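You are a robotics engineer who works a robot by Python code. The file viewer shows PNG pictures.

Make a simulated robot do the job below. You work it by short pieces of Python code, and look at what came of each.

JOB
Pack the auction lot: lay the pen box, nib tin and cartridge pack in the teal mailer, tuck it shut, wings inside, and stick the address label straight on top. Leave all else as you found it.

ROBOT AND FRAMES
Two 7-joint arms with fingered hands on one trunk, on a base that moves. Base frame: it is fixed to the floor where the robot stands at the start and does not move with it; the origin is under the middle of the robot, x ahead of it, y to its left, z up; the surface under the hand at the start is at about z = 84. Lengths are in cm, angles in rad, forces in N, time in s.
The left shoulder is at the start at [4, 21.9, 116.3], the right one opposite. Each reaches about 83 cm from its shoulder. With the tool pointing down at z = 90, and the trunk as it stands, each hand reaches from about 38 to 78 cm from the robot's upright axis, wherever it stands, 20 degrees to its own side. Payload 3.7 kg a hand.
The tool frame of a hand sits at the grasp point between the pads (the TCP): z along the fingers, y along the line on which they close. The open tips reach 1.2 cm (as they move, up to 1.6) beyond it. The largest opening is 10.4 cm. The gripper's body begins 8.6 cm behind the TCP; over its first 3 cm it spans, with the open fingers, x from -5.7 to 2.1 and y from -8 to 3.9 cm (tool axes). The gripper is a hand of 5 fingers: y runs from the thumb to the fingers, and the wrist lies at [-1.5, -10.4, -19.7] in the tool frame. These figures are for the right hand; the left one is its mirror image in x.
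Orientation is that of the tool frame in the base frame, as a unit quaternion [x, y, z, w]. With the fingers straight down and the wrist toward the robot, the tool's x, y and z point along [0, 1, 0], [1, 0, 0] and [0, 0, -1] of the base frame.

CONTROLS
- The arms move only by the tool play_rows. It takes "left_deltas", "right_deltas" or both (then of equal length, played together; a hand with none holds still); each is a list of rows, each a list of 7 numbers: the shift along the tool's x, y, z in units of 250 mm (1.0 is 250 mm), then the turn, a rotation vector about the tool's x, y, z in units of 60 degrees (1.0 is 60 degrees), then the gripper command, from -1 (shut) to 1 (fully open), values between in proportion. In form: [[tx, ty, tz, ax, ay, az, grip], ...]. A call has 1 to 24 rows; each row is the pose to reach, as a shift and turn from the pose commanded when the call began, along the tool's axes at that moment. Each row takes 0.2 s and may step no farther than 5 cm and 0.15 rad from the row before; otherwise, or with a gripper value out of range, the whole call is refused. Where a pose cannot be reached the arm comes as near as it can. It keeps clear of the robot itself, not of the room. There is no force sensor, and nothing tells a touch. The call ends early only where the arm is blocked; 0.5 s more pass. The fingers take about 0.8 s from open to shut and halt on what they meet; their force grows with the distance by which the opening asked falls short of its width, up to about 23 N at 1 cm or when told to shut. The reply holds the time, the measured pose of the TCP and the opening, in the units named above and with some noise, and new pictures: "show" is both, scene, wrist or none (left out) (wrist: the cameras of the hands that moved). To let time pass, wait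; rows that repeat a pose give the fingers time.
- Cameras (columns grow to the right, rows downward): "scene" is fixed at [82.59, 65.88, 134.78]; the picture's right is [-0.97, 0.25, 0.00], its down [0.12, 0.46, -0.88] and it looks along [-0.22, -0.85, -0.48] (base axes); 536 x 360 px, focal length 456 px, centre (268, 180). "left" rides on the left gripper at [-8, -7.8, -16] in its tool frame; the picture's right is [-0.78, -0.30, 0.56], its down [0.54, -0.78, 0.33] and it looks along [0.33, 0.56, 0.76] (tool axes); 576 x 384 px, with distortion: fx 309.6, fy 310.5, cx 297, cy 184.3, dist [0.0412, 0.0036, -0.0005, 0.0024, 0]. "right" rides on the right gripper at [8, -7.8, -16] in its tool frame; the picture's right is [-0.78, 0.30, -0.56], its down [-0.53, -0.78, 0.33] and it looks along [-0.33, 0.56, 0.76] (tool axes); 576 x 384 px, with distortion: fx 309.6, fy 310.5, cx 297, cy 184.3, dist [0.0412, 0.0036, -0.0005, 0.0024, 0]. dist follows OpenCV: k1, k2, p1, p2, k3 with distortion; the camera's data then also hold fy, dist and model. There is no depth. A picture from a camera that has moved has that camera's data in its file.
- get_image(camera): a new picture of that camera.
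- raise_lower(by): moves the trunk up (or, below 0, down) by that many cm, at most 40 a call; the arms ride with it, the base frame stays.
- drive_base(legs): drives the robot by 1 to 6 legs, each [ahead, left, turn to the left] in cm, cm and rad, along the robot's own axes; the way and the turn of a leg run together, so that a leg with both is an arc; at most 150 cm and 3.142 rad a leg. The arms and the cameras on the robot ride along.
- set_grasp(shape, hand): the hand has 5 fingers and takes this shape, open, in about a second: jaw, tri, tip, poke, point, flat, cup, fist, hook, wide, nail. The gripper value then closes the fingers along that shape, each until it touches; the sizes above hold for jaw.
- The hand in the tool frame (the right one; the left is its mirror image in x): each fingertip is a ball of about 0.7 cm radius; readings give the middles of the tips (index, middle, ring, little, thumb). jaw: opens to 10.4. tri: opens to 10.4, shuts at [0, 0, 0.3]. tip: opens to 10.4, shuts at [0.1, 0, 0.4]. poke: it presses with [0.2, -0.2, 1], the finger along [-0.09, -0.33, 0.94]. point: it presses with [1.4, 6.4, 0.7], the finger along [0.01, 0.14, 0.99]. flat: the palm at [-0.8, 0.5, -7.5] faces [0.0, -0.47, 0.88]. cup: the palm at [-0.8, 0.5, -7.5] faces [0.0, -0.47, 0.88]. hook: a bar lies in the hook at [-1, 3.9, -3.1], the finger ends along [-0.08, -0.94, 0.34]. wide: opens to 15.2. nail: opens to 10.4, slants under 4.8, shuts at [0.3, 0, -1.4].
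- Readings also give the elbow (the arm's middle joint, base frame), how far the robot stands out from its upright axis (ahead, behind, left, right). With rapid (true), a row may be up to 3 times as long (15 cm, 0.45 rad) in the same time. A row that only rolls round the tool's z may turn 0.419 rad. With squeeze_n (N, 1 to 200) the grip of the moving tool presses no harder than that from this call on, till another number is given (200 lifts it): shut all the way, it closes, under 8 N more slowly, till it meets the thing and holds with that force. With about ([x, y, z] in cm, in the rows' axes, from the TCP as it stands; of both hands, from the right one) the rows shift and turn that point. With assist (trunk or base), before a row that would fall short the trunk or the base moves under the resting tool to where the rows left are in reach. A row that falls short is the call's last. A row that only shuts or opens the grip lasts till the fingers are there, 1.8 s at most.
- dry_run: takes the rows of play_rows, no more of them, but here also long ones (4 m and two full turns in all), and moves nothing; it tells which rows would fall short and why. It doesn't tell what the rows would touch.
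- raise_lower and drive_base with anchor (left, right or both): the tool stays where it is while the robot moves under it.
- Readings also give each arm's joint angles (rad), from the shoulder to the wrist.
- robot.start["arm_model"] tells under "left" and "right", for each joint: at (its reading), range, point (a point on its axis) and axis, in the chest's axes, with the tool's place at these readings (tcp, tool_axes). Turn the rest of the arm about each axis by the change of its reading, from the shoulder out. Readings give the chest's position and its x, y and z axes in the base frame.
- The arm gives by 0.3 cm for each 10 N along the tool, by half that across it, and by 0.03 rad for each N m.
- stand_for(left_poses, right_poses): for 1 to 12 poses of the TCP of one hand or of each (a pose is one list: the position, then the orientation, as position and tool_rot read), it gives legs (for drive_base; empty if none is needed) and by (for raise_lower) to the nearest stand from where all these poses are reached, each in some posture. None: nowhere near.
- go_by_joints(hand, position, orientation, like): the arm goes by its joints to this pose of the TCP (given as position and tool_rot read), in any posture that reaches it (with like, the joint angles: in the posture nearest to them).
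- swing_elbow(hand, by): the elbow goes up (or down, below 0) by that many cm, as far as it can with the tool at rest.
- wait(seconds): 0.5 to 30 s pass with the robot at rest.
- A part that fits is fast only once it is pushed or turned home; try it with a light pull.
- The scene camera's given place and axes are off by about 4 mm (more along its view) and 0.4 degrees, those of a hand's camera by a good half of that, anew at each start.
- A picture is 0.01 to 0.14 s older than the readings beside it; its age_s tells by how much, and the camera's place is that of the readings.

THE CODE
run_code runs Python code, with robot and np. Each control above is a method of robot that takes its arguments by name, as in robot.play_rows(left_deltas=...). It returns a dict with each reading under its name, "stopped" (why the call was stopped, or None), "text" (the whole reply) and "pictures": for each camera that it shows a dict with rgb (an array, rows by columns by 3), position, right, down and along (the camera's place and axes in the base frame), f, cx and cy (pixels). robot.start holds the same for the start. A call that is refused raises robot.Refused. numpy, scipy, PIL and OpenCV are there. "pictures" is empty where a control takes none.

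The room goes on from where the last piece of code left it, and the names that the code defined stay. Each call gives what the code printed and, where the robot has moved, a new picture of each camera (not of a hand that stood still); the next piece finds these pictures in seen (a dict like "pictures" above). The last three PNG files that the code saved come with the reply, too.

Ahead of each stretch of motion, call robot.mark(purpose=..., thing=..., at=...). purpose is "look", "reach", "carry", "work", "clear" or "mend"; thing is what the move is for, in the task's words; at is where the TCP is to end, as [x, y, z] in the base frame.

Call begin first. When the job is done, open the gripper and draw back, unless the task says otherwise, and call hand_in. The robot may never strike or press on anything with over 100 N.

Request:
begin()

```text
The code runs in /workdir/runs/start0.
time: 0.0
left_position: [56.63, 13.91, 109.9]
left_tool_rot: [0.707, 0.708, 0.0, -0.001]
left_grip_width: 10.34
left_shape: jaw
left_fingertips: [[-0.61, 5.84, 0.34], [1.08, 5.9, 0.39], [2.79, 6.01, -0.03], [4.34, 5.73, -1.86], [0.01, -5.94, 0.18]]
left_joint angles: [1.428, 0.503, -0.908, 1.644, 0.899, -1.78, 0.836]
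left_elbow: [32.4, 35.83, 113.66]
right_position: [41.84, -26.81, 113.12]
right_tool_rot: [0.707, 0.707, 0.0, 0.0]
right_grip_width: 10.37
right_shape: jaw
right_fingertips: [[0.57, 5.76, 0.28], [-1.05, 5.93, 0.39], [-2.81, 5.95, 0.0], [-4.24, 5.68, -1.89], [-0.02, -5.92, 0.22]]
right_joint angles: [1.365, 1.033, -0.646, 2.154, -1.836, 1.902, -2.258]
right_elbow: [21.16, -48.33, 114.23]
trunk travel left (down, up): [-40.0, 7.1]
robot x, y, heading: [0.02, 0.24, -0.001]
stands out: [64.2, 34.3, 43.5, 56.4]
chest position: [0.34, -0.11, 116.15]
chest axes: [[1.0, 0.0, -0.0023], [0.0, 1.0, 0.0008], [0.0023, -0.0007, 1.0]]
at 0 s; pictures: scene, right, left
```

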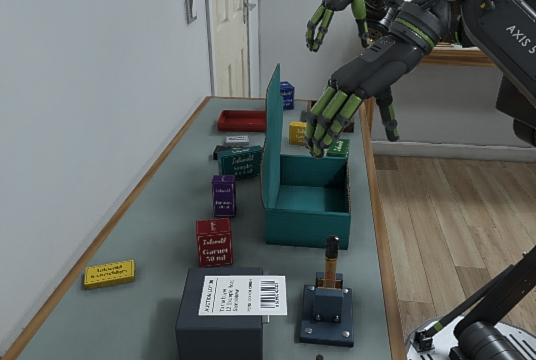

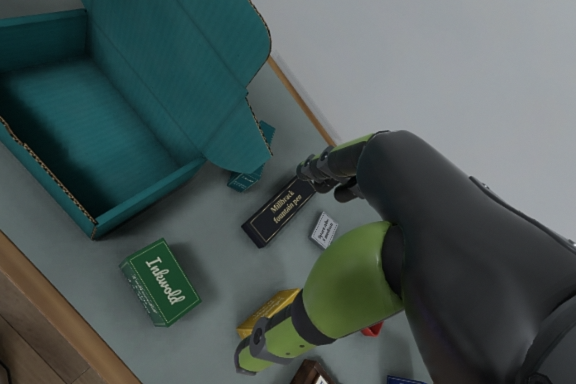

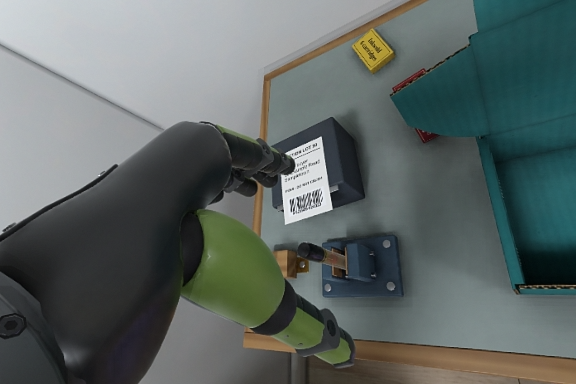

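```python
import numpy as np, cv2, json
from PIL import Image
print(robot.start.keys())
P=robot.start['pictures']
for k,v in P.items():
    print(k,{a:(b if a!='rgb' else b.shape) for a,b in v.items()})
    im=Image.fromarray(v['rgb']).resize((v['rgb'].shape[1]*3,v['rgb'].shape[0]*3),Image.LANCZOS)
    im.save(f's0_{k}.png')
print(robot.start['arm_model'])
print([m for m in dir(robot) if not m.startswith('_')])
```

```text
dict_keys(['stopped', 'text', 'time', 'left_position', 'left_tool_rot', 'left_grip_width', 'left_shape', 'left_fingertips', 'left_joint angles', 'left_elbow', 'right_position', 'right_tool_rot', 'right_grip_width', 'right_shape', 'right_fingertips', 'right_joint angles', 'right_elbow', 'trunk travel left (down, up)', 'robot x, y, heading', 'stands out', 'chest position', 'chest axes', 'pictures', 'arm_model'])
scene {'position': array([ 82.59,  65.88, 134.78]), 'right': array([-0.9691,  0.2467,  0.    ]), 'down': array([ 0.1183,  0.4647, -0.8775]), 'along': array([-0.2165, -0.8504, -0.4796]), 'f': 456.5, 'cx': 268.0, 'cy': 180.0, 'age_s': 0.111, 'rgb': (360, 536, 3)}
right {'position': array([ 33.97, -18.68, 129.3 ]), 'right': array([ 0.2979, -0.7759,  0.5561]), 'down': array([-0.7768, -0.5356, -0.3312]), 'along': array([ 0.5548, -0.3333, -0.7623]), 'f': 309.6, 'cx': 297.0, 'cy': 184.3, 'fy': 310.5, 'dist': array([ 0.0412,  0.0036, -0.0005,  0.0024,  0.    ]), 'model': 'radial', 'age_s': 0.113, 'rgb': (384, 576, 3)}
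left {'position': array([ 48.9 ,   5.95, 125.76]), 'right': array([-0.2971, -0.7761, -0.5564]), 'down': array([-0.7779,  0.5346, -0.3304]), 'along': array([ 0.5538,  0.3346, -0.7624]), 'f': 309.6, 'cx': 297.0, 'cy': 184.3, 'fy': 310.5, 'dist': array([ 0.0412,  0.0036, -0.0005,  0.0024,  0.    ]), 'model': 'radial', 'age_s': 0.106, 'rgb': (384, 576, 3)}
{'left': {'at': [1.4275, 0.50353, -0.90809, 1.64462, 0.89972, -1.78111, 0.83531], 'range': [[-1.15192, 2.96706], [-0.40143, 2.56563], [-2.56563, 2.56563], [0.03491, 2.51327], [-2.86234, 2.86234], [-2.00713, 2.00713], [-3.00197, 3.00197]], 'point': [[3.73, 15.15, 0.06], [3.73, 22.0, 0.05], [11.98, 26.59, -1.12], [32.17, 35.92, -2.75], [37.69, 30.0, 2.37], [45.61, 15.59, 13.59], [48.93, 15.59, 9.21]], 'axis': [[0.0, -1.0, 0.0008], [0.1406, 0.0007, 0.9901], [-0.8672, -0.4824, 0.1235], [0.1831, -0.5395, -0.8218], [-0.3978, 0.7238, -0.5638], [-0.5902, -0.6723, -0.4468], [-0.6039, 0.0005, 0.797]], 'slides': [False, False, False, False, False, False, False], 'tcp': [56.11, 14.07, -6.1], 'tool_axes': [[-0.0011, 1.0, -0.0015], [1.0, 0.0011, 0.0027], [0.0027, -0.0015, -1.0]]}, 'right': {'at': [1.3645, 1.03254, -0.6456, 2.15356, -1.83661, 1.90311, -2.25933], 'range': [[-1.15192, 2.96706], [-0.40143, 2.56563], [-2.56563, 2.56563], [0.03491, 2.51327], [-2.86234, 2.86234], [-2.00713, 2.00713], [-3.00197, 3.00197]], 'point': [[3.73, -14.97, 0.08], [3.73, -21.83, 0.08], [8.51, -30.0, -0.9], [20.99, -48.45, -1.84], [25.2, -42.7, 4.57], [30.8, -28.15, 16.96], [34.13, -28.16, 12.58]], 'axis': [[0.0, -1.0, 0.0008], [-0.2027, -0.0007, -0.9792], [0.502, -0.8587, -0.1032], [-0.5497, -0.4089, 0.7285], [0.2812, 0.7305, 0.6223], [-0.6146, 0.6351, -0.4678], [0.6049, -0.0012, -0.7963]], 'slides': [False, False, False, False, False, False, False], 'tcp':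 [41.32, -26.68, -2.73], 'tool_axes': [[0.0005, 1.0, -0.0012], [1.0, -0.0005, 0.0038], [0.0038, -0.0012, -1.0]]}}
['Refused', 'start']
at 0 s; pictures: s0_scene.png, s0_right.png, s0_left.png
```

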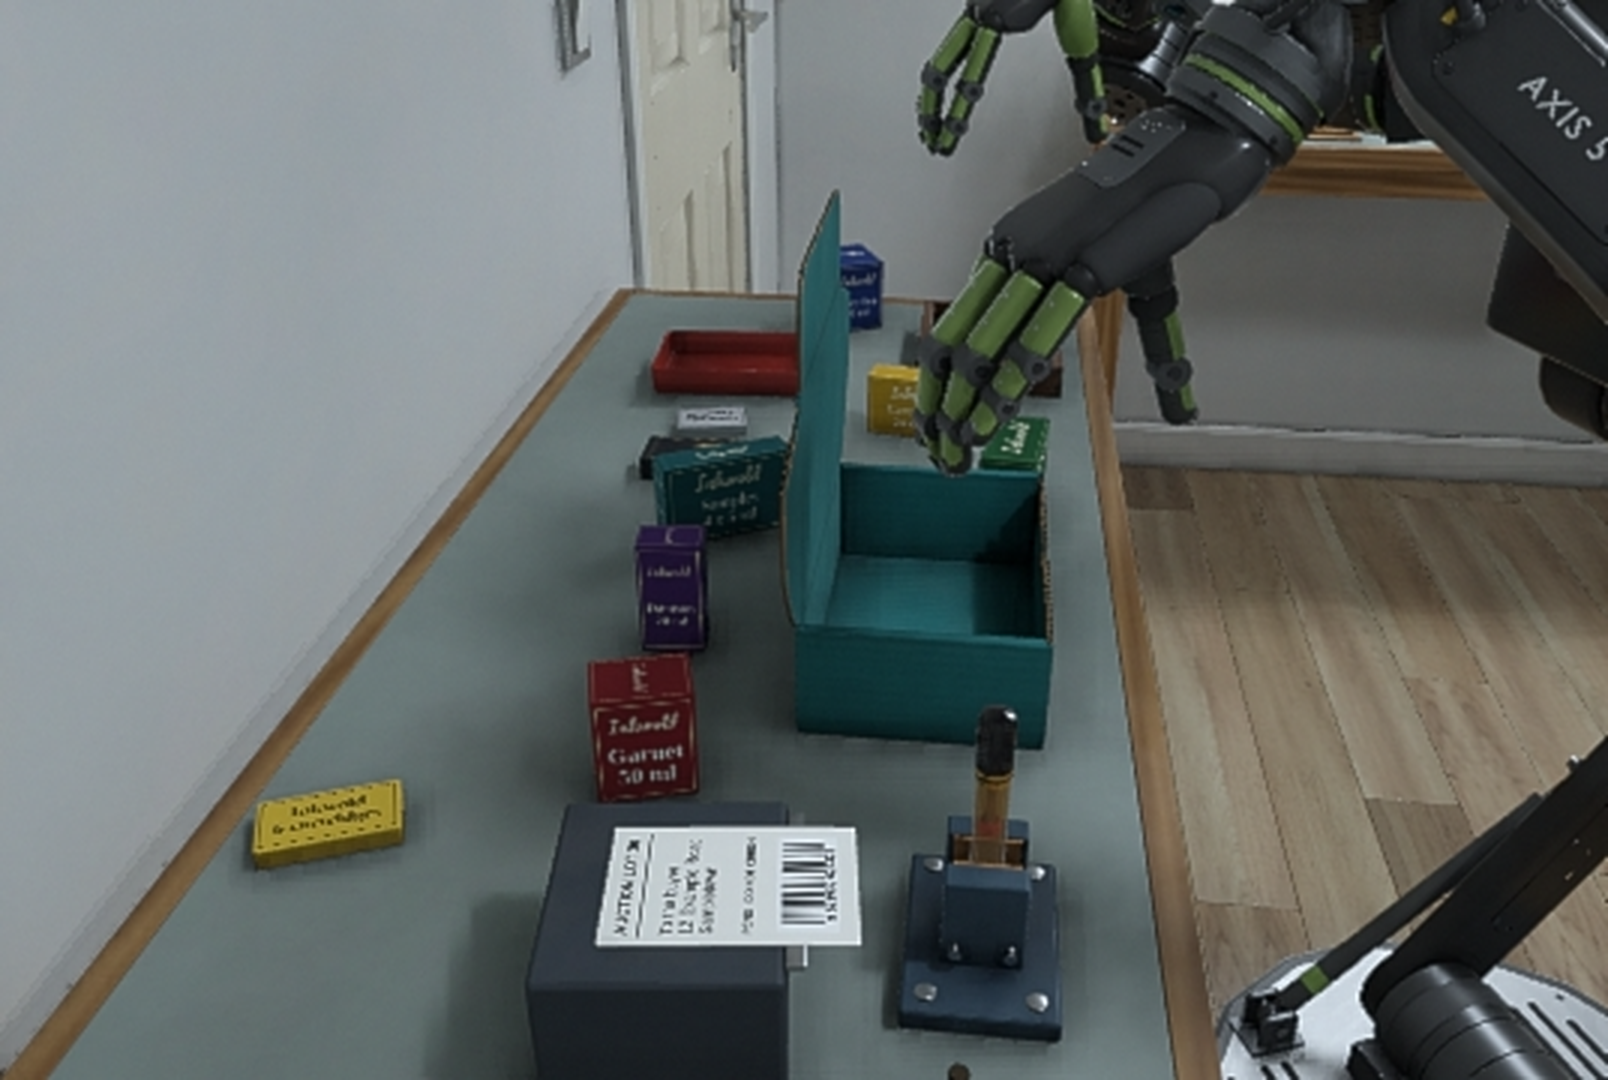

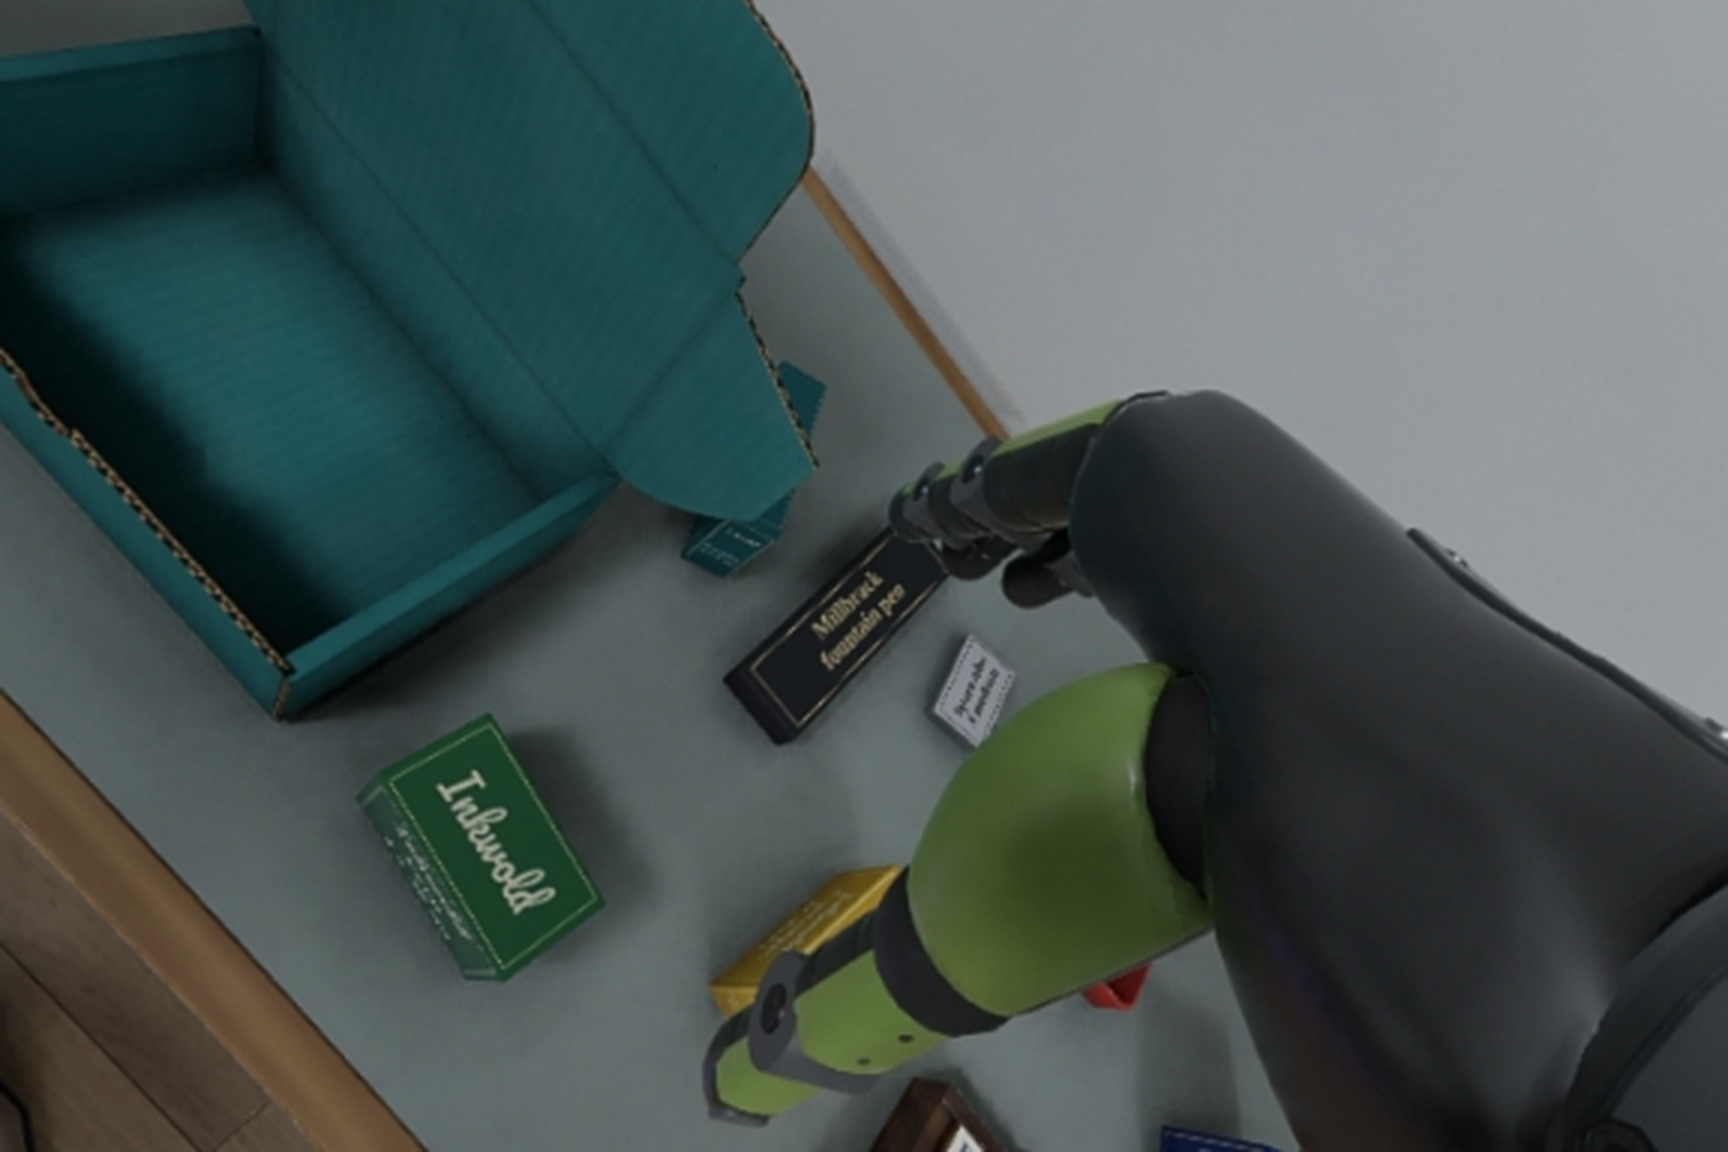

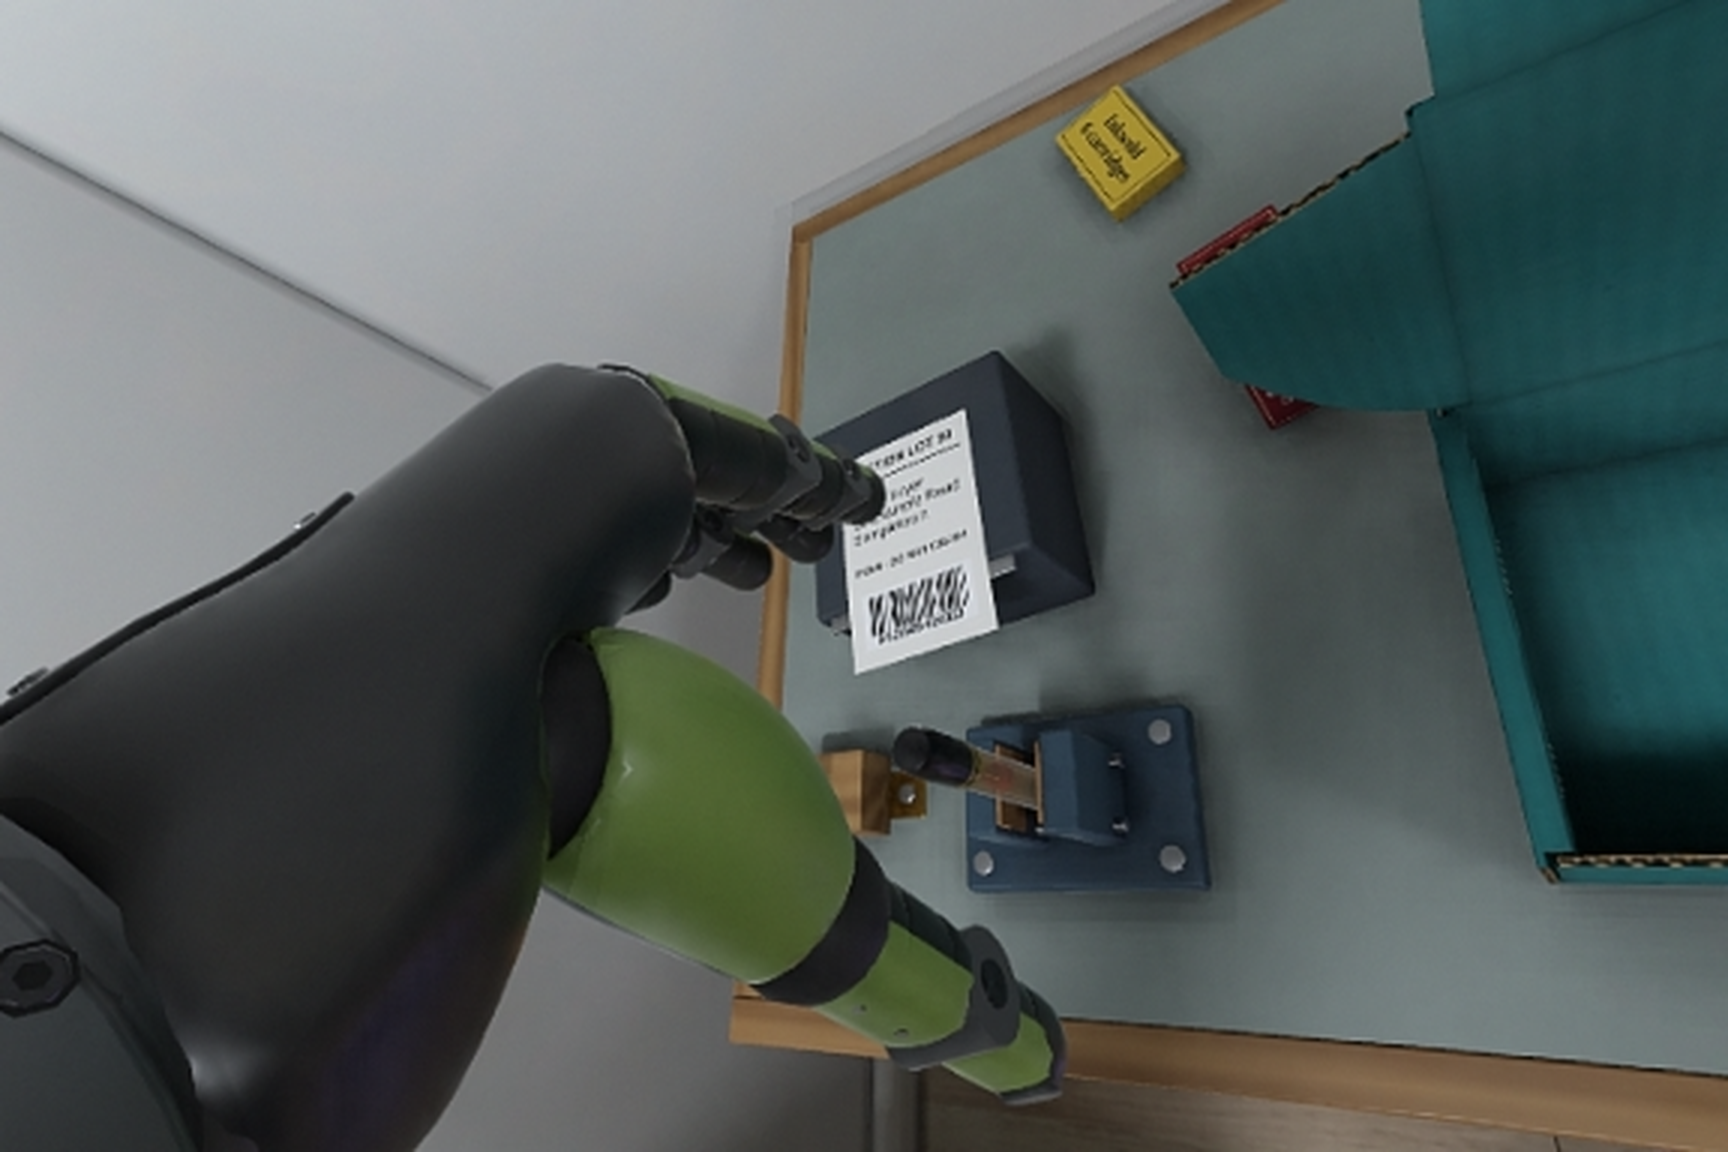

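```python
from scipy.spatial.transform import Rotation as Rot, Slerp
def ray(c,u,v):
    if 'dist' in c:
        K=np.array([[c['f'],0,c['cx']],[0,c['fy'],c['cy']],[0,0,1]])
        x,y=cv2.undistortPoints(np.array([[[u,v]]],float),K,np.array(c['dist']))[0,0]
    else:
        x,y=(u-c['cx'])/c['f'],(v-c['cy'])/c['f']
    d=x*np.array(c['right'])+y*np.array(c['down'])+np.array(c['along'])
    return np.array(c['position'],float),d/np.linalg.norm(d)
def onz(c,u,v,z):
    o,d=ray(c,u,v); return o+d*(z-o[2])/d[2]
def proj(c,p):
    p=np.atleast_2d(np.array(p,float))-c['position']
    q=np.stack([p@c['right'],p@c['down'],p@c['along']],1)
    if 'dist' in c:
        K=np.array([[c['f'],0,c['cx']],[0,c['fy'],c['cy']],[0,0,1]])
        return cv2.projectPoints(q,np.zeros(3),np.zeros(3),K,np.array(c['dist']))[0][:,0]
    return np.stack([q[:,0]/q[:,2]*c['f']+c['cx'],q[:,1]/q[:,2]*c['f']+c['cy']],1)
def tri(*obs):
    A=np.zeros((3,3));b=np.zeros(3);R=[]
    for c,u,v in obs:
        o,d=ray(c,u,v);M=np.eye(3)-np.outer(d,d);A+=M;b+=M@o;R.append((o,M))
    p=np.linalg.solve(A,b)
    return p.round(2),[round(float(np.linalg.norm(M@(p-o))),2) for o,M in R]
def avg(cam,n=6):
    ims=[robot.get_image(camera=cam)['pictures'][cam] for i in range(n)]
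    c=dict(ims[-1]); c['rgb']=np.mean([i['rgb'].astype(float) for i in ims],0).round().astype(np.uint8)
    for k in ['position','right','down','along']: c[k]=np.mean([i[k] for i in ims],0)
    return c
def crop(c,box,name,s=6,gamma=1.0,pts=None,lines=None,grid=10):
    x0,y0,x1,y1=box
    im=c['rgb'][y0:y1,x0:x1].astype(float)/255
    im=(im**gamma*255).astype(np.uint8)
    im=cv2.resize(im,None,fx=s,fy=s,interpolation=cv2.INTER_CUBIC)
    im=np.ascontiguousarray(im)
    f=lambda u,v:(int(round((u-x0+.5)*s)),int(round((v-y0+.5)*s)))
    if grid:
        for u in range((x0//grid+1)*grid,x1,grid):
            cv2.line(im,f(u,y0-.5),(f(u,0)[0],8),(255,255,0),1); 
            if u%(2*grid)==0: cv2.putText(im,str(u),(f(u,0)[0]-12,22),0,.45,(255,255,0),1)
        for v in range((y0//grid+1)*grid,y1,grid):
            cv2.line(im,(0,f(0,v)[1]),(8,f(0,v)[1]),(255,255,0),1)
            if v%(2*grid)==0: cv2.putText(im,str(v),(10,f(0,v)[1]+5),0,.45,(255,255,0),1)
    if pts is not None:
        for u,v in proj(c,pts): cv2.circle(im,f(u,v),3,(255,0,255),-1)
    if lines is not None:
        for a,b in lines:
            pp=proj(c,np.linspace(a,b,8))
            for i in range(7): cv2.line(im,f(*pp[i]),f(*pp[i+1]),(255,80,255),1)
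    Image.fromarray(im).save(name)
S0=avg('scene');L0=avg('left');R0=avg('right')
crop(S0,(200,50,380,260),'a.png',s=6,gamma=.7)
crop(R0,(0,0,300,260),'b.png',s=5,gamma=.7)
crop(L0,(330,0,576,310),'c.png',s=5,gamma=.7)
```

```text
at 0 s; pictures: a.png, b.png, c.png
```

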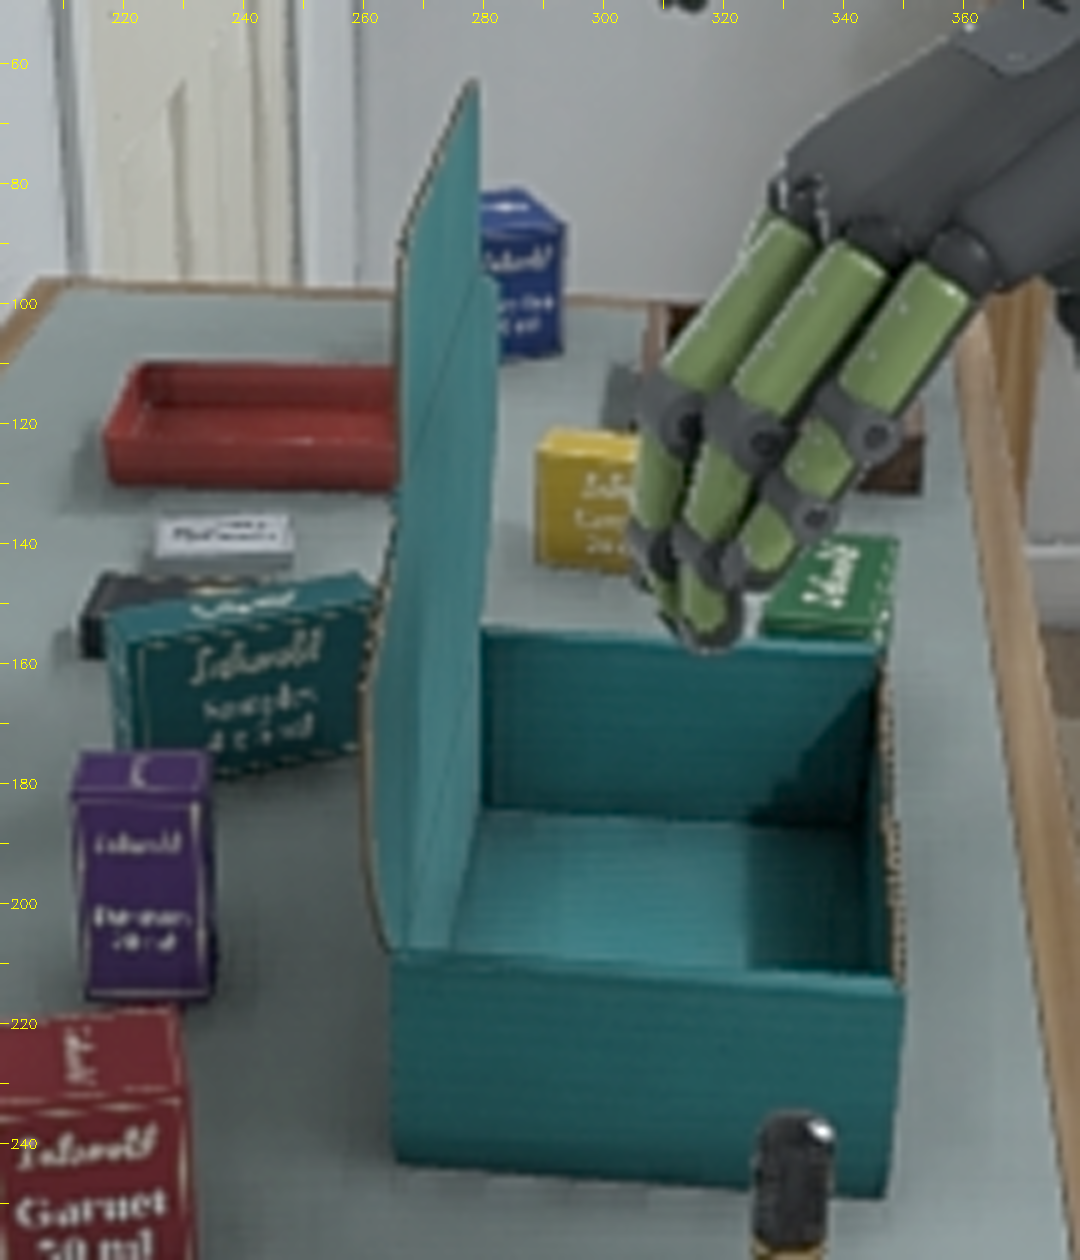

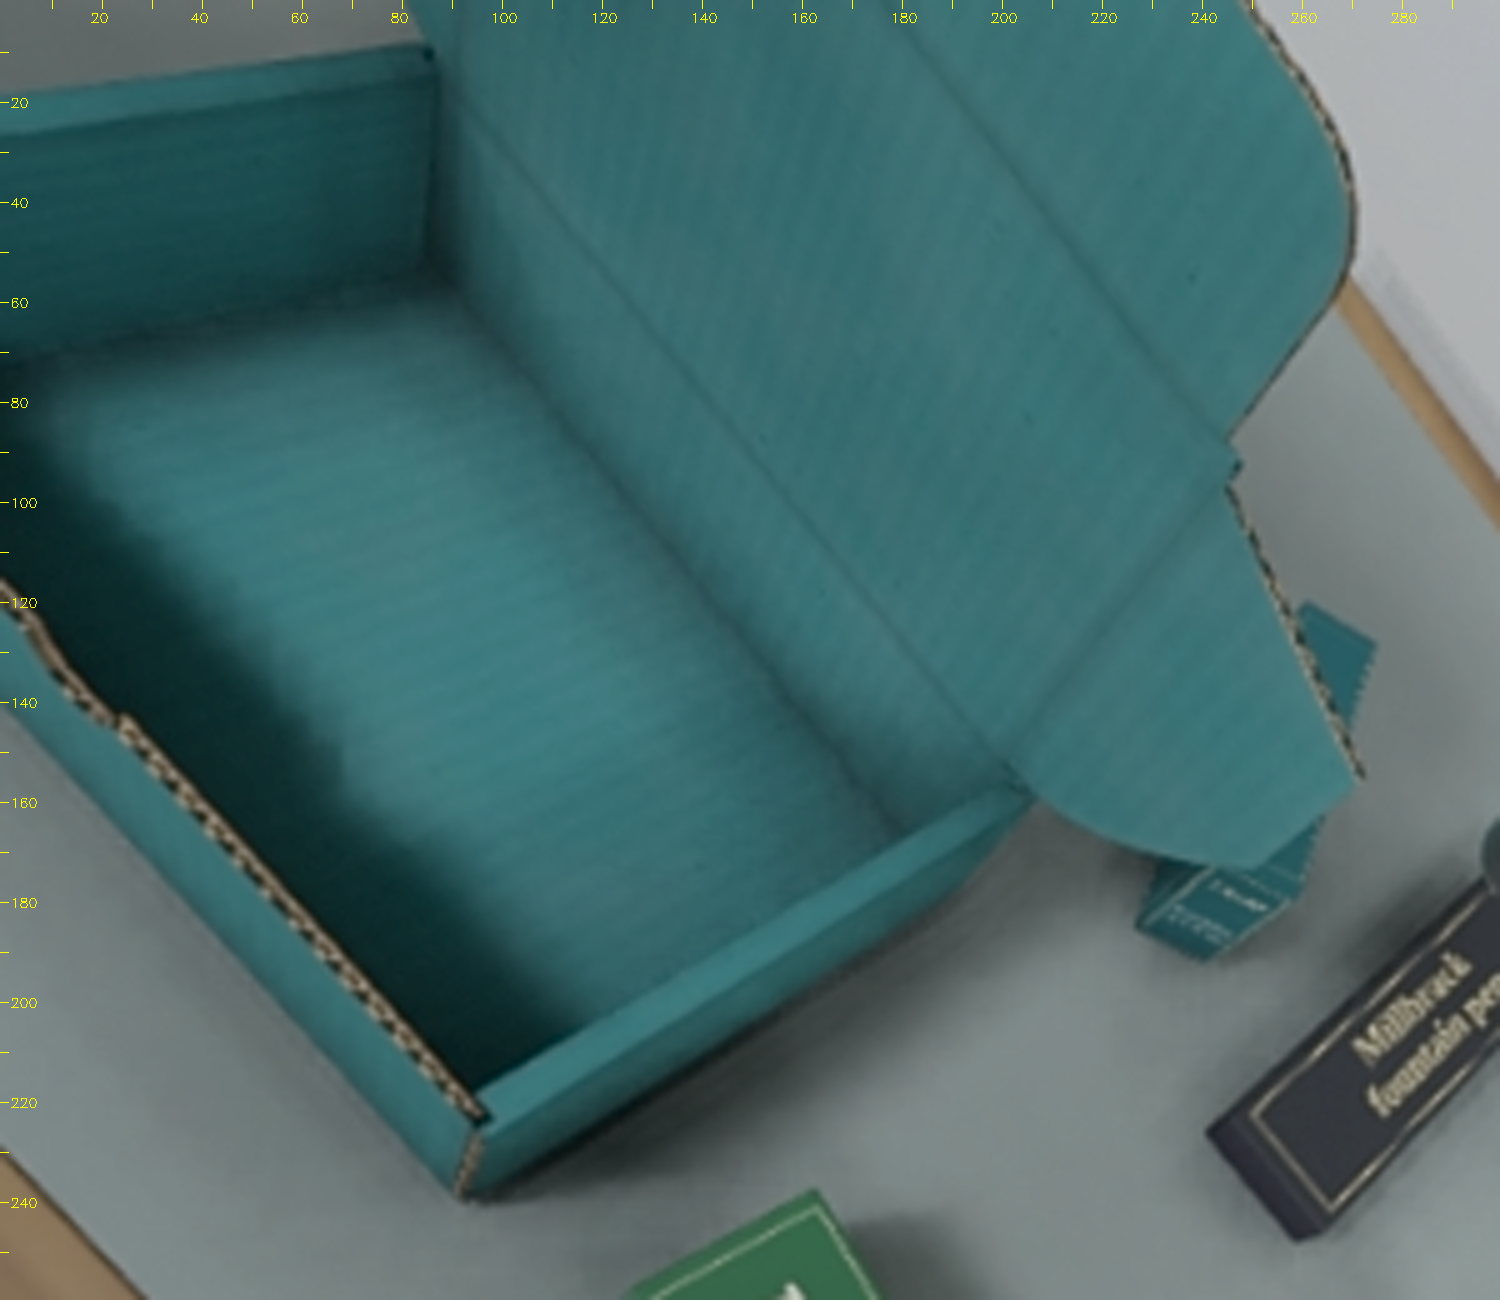

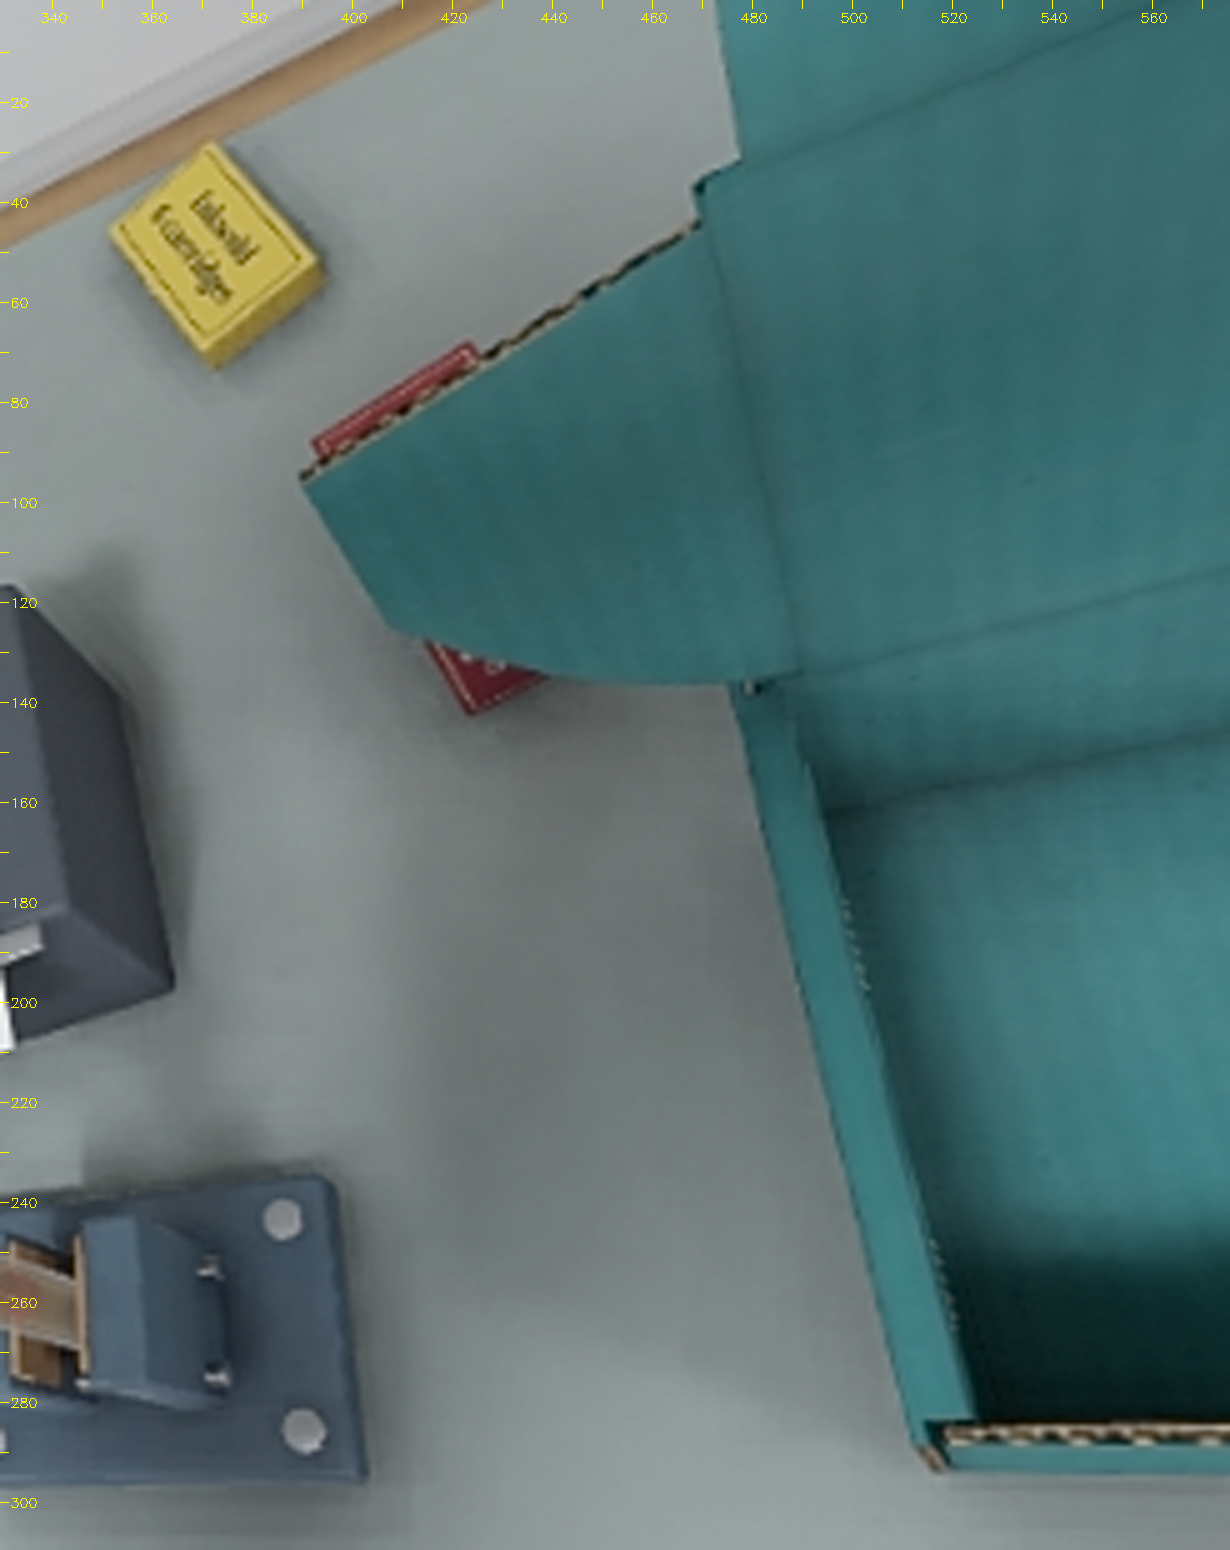

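```python
print('LF top',tri((S0,350,214.2),(L0,512.5,287.5)))
print('LF bot',tri((S0,347,249),(L0,517.5,293.5)))
print('LB top',tri((S0,264.8,208.7),(L0,475,137.5),(R0,85.5,8)))
print('RB top',tri((S0,280,154),(R0,206.5,159.5)))
print('RF top',tri((S0,347,157),(R0,96.5,224.5)))
print('RF bot',onz(R0,92.5,239.5,84))
print('LB bot',onz(S0,265.3,243.2,84),onz(S0,347,249,84))
crop(S0,(70,240,370,360),'a.png',s=5,gamma=.8)
crop(R0,(220,150,360,270),'b.png',s=9,gamma=.7)
crop(L0,(260,100,380,240),'c.png',s=9,gamma=.8)
```

```text
LF top (array([52.07,  5.25, 91.72]), [0.47, 0.47])
LF bot (array([51.97,  5.14, 84.16]), [0.4, 0.4])
LB top (array([ 6.574e+01, -1.000e-02,  9.156e+01]), [0.68, 0.19, 0.63])
RB top (array([ 57.06, -21.69,  91.16]), [0.57, 0.57])
RF top (array([ 43.3 , -15.99,  91.57]), [0.79, 0.79])
RF bot [ 42.58131996 -15.68938106  84.        ]
LB bot [66.16781321 -0.65043793 84.        ] [52.20603045  4.71286675 84.        ]
at 0 s; pictures: a.png, b.png, c.png
```

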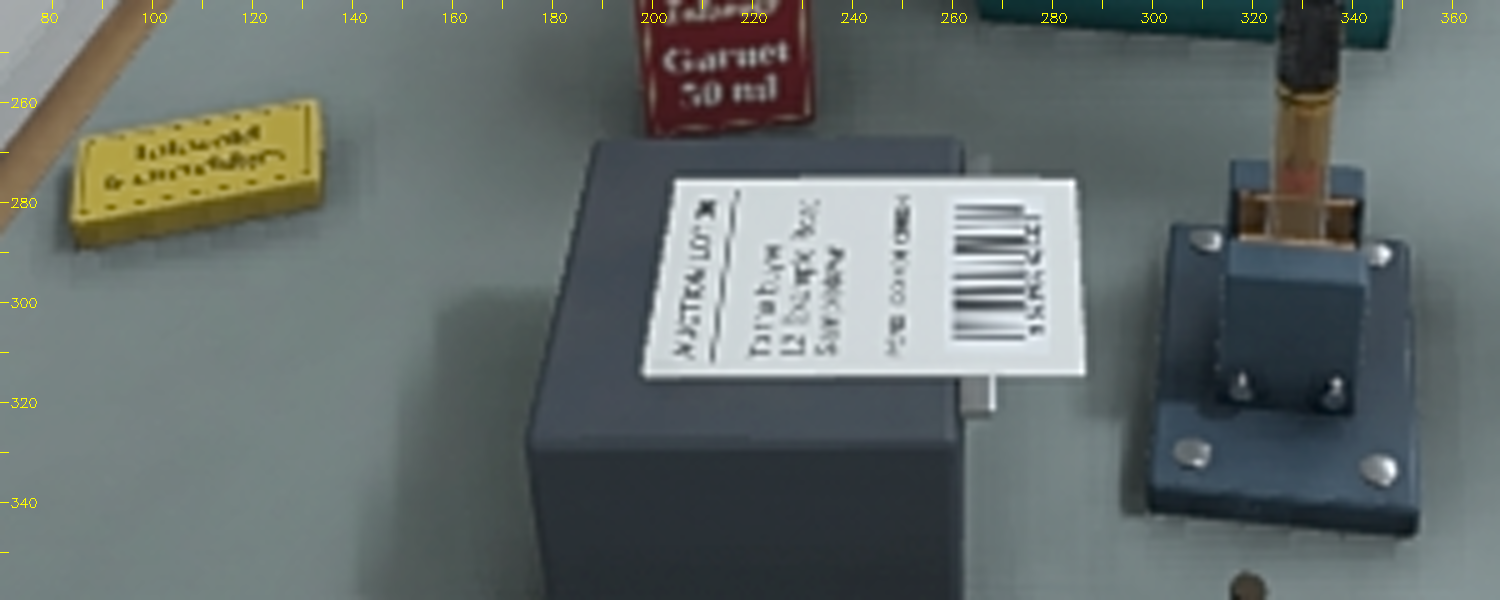

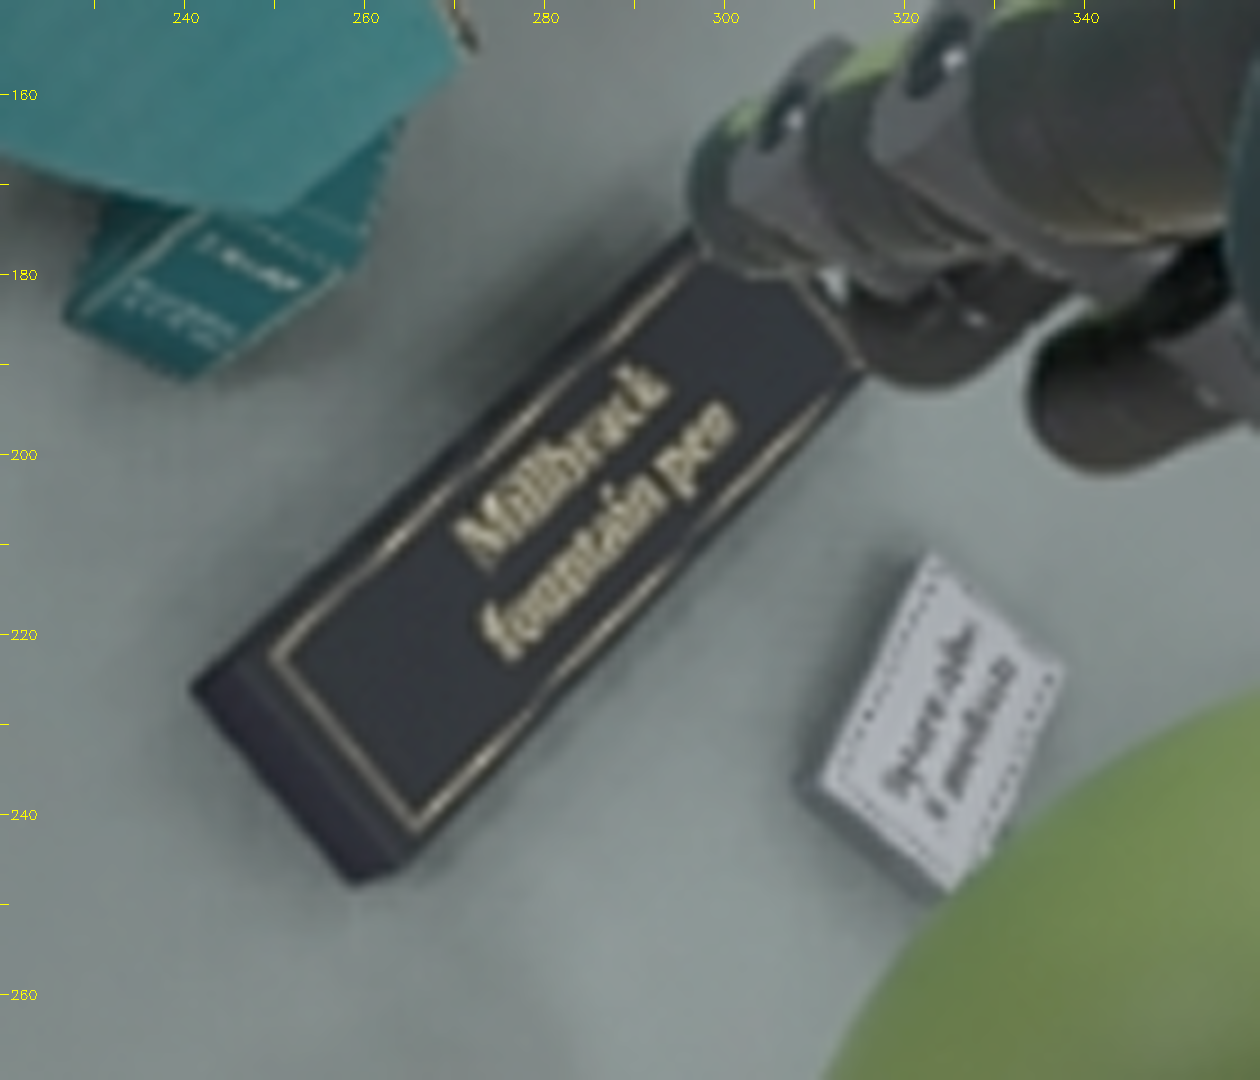

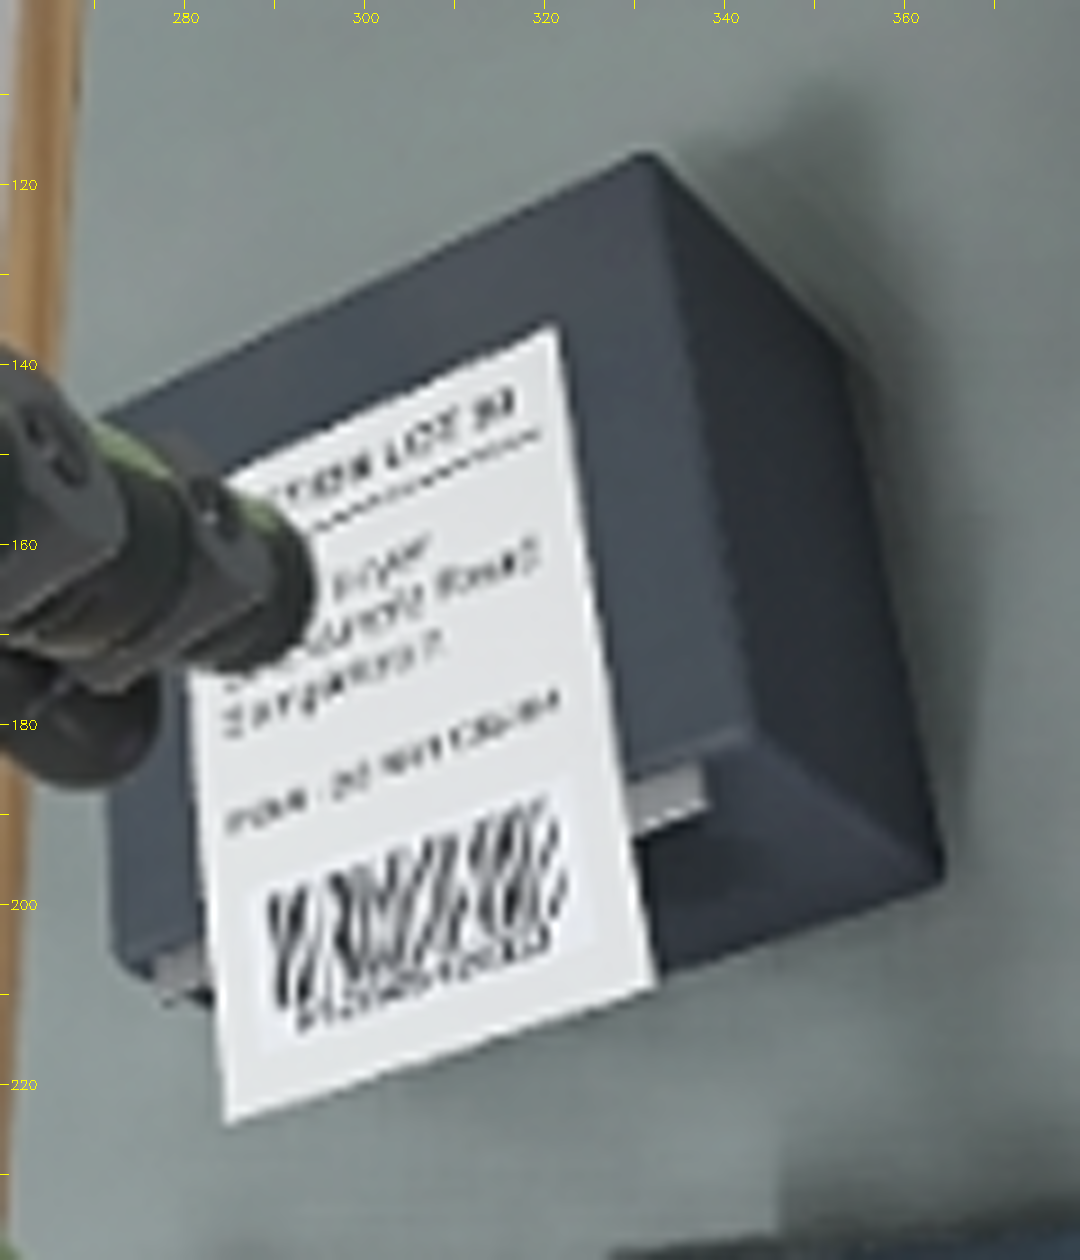

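```python
from scipy.optimize import least_squares
def adj(c,p):
    c=dict(c);R=Rot.from_rotvec(p[3:6]).as_matrix()
    c['position']=np.array(c['position'])+p[:3]
    for k in ['right','down','along']: c[k]=R@np.array(c[k])
    return c
obs={
'LFt':dict(S=(350,214.2),L=(512.5,287.5)),
'LFb':dict(S=(347,249),L=(517.5,293.5)),
'LBt':dict(S=(264.8,208.7),L=(475,137.5),R=(85.5,8)),
'RBt':dict(S=(280,154),R=(206.5,159.5)),
'RFt':dict(S=(347,157),R=(96.5,224.5)),
'lab_fb':dict(S=(204.5,275.3),L=(321.2,135.6)),
'lab_ff':dict(S=(284.5,275.3),L=(332.5,209.1)),
'lab_nf':dict(S=(286.7,314.7),L=(284.6,224.4)),
'disp_fb':dict(S=(188.9,267.7),L=(331.7,116.2)),
'disp_ff':dict(S=(262.1,267.1),L=(342.6,180.6)),
'c1':dict(S=(85.1,266.9),L=(371.7,27.9)),
'c2':dict(S=(133.1,259.3),L=(393.5,52.1)),
'c3':dict(S=(133.9,274.7),L=(371.1,69.1)),
'c4':dict(S=(83.5,283.9),L=(351.1,45.5)),
'c3b':dict(S=(133.5,280.5),L=(372.5,73)),
'r1':dict(S=(310.7,287.5),L=(385.9,243.5)),
'r2':dict(S=(345.1,290.3),L=(390.5,285.9)),
'r3':dict(S=(345.3,333.5),L=(327.2,287.2)),
'n1':dict(S=(225,142.2),R=(323.1,210.8)),
'n2':dict(S=(226.2,135.3),R=(337.8,223.4)),
'n3':dict(S=(248.5,141.2),R=(310.4,236.7)),
'n4':dict(S=(247.8,135),R=(325,248.7)),
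}
C={'S':S0,'L':L0,'R':R0}
names=list(obs)
X0=np.array([tri(*[(C[k],*uv) for k,uv in obs[n].items()])[0] for n in names])
def res(x):
    cs={k:adj(C[k],x[6*i:6*i+6]) for i,k in enumerate('SLR')}
    X=x[18:].reshape(-1,3);r=[]
    for n,p in zip(names,X):
        for k,uv in obs[n].items(): r+=list((proj(cs[k],p)[0]-uv)/0.7)
    r+=list(x[0:3]/0.45)+list(x[3:6]/0.007)+list(x[6:9]/0.22)+list(x[9:12]/0.005)+list(x[12:15]/0.22)+list(x[15:18]/0.005)
    g=dict(zip(names,X))
    r+=[(g[a][2]-g[b][2])/0.1 for a,b in [('LFt','LBt'),('LFt','RBt'),('LFt','RFt'),('c1','c2'),('c1','c3'),('c1','c4'),('n1','n2'),('n1','n3'),('n1','n4'),('LFb','c3b'),('r1','r2'),('r1','r3')]]
    return np.array(r)
sol=least_squares(res,np.r_[np.zeros(18),X0.ravel()],loss='soft_l1')
np.set_printoptions(precision=2,suppress=True,linewidth=150)
print(sol.cost); print(sol.x[:18].reshape(3,6)*[1,1,1,57.3,57.3,57.3])
G=dict(zip(names,sol.x[18:].reshape(-1,3)))
for n in names: print(n,G[n])
SADJ=sol.x[:6]
S1,L1,R1=[adj(C[k],sol.x[6*i:6*i+6]) for i,k in enumerate('SLR')]
```

```text
7.188043099626288
[[-0.22  0.13  0.09 -0.14 -0.12 -0.78]
 [-0.06  0.01 -0.04  0.02  0.19  0.11]
 [ 0.12 -0.04  0.02 -0.02 -0.15 -0.14]]
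LFt [51.48  5.51 91.93]
LFb [51.41  5.37 84.35]
LBt [65.2   0.02 91.95]
RBt [ 56.26 -21.45  91.91]
RFt [ 42.75 -15.73  91.94]
lab_fb [78.03 14.58 91.76]
lab_ff [66.97 17.5  91.68]
lab_nf [68.92 24.88 91.67]
disp_fb [80.   11.99 91.53]
disp_ff [69.67 14.73 91.61]
c1 [96.46 -0.26 85.45]
c2 [88.65 -0.41 85.42]
c3 [88.62  3.73 85.44]
c4 [96.38  4.06 85.46]
c3b [88.82  3.84 84.33]
r1 [61.75 14.71 85.77]
r2 [56.86 16.67 85.77]
r3 [60.27 24.79 85.77]
n1 [ 64.42 -44.95  85.67]
n2 [ 63.67 -48.83  85.73]
n3 [ 58.24 -43.98  85.64]
n4 [ 57.69 -47.59  85.69]
at 0 s; pictures: none, as the robot has not moved
```

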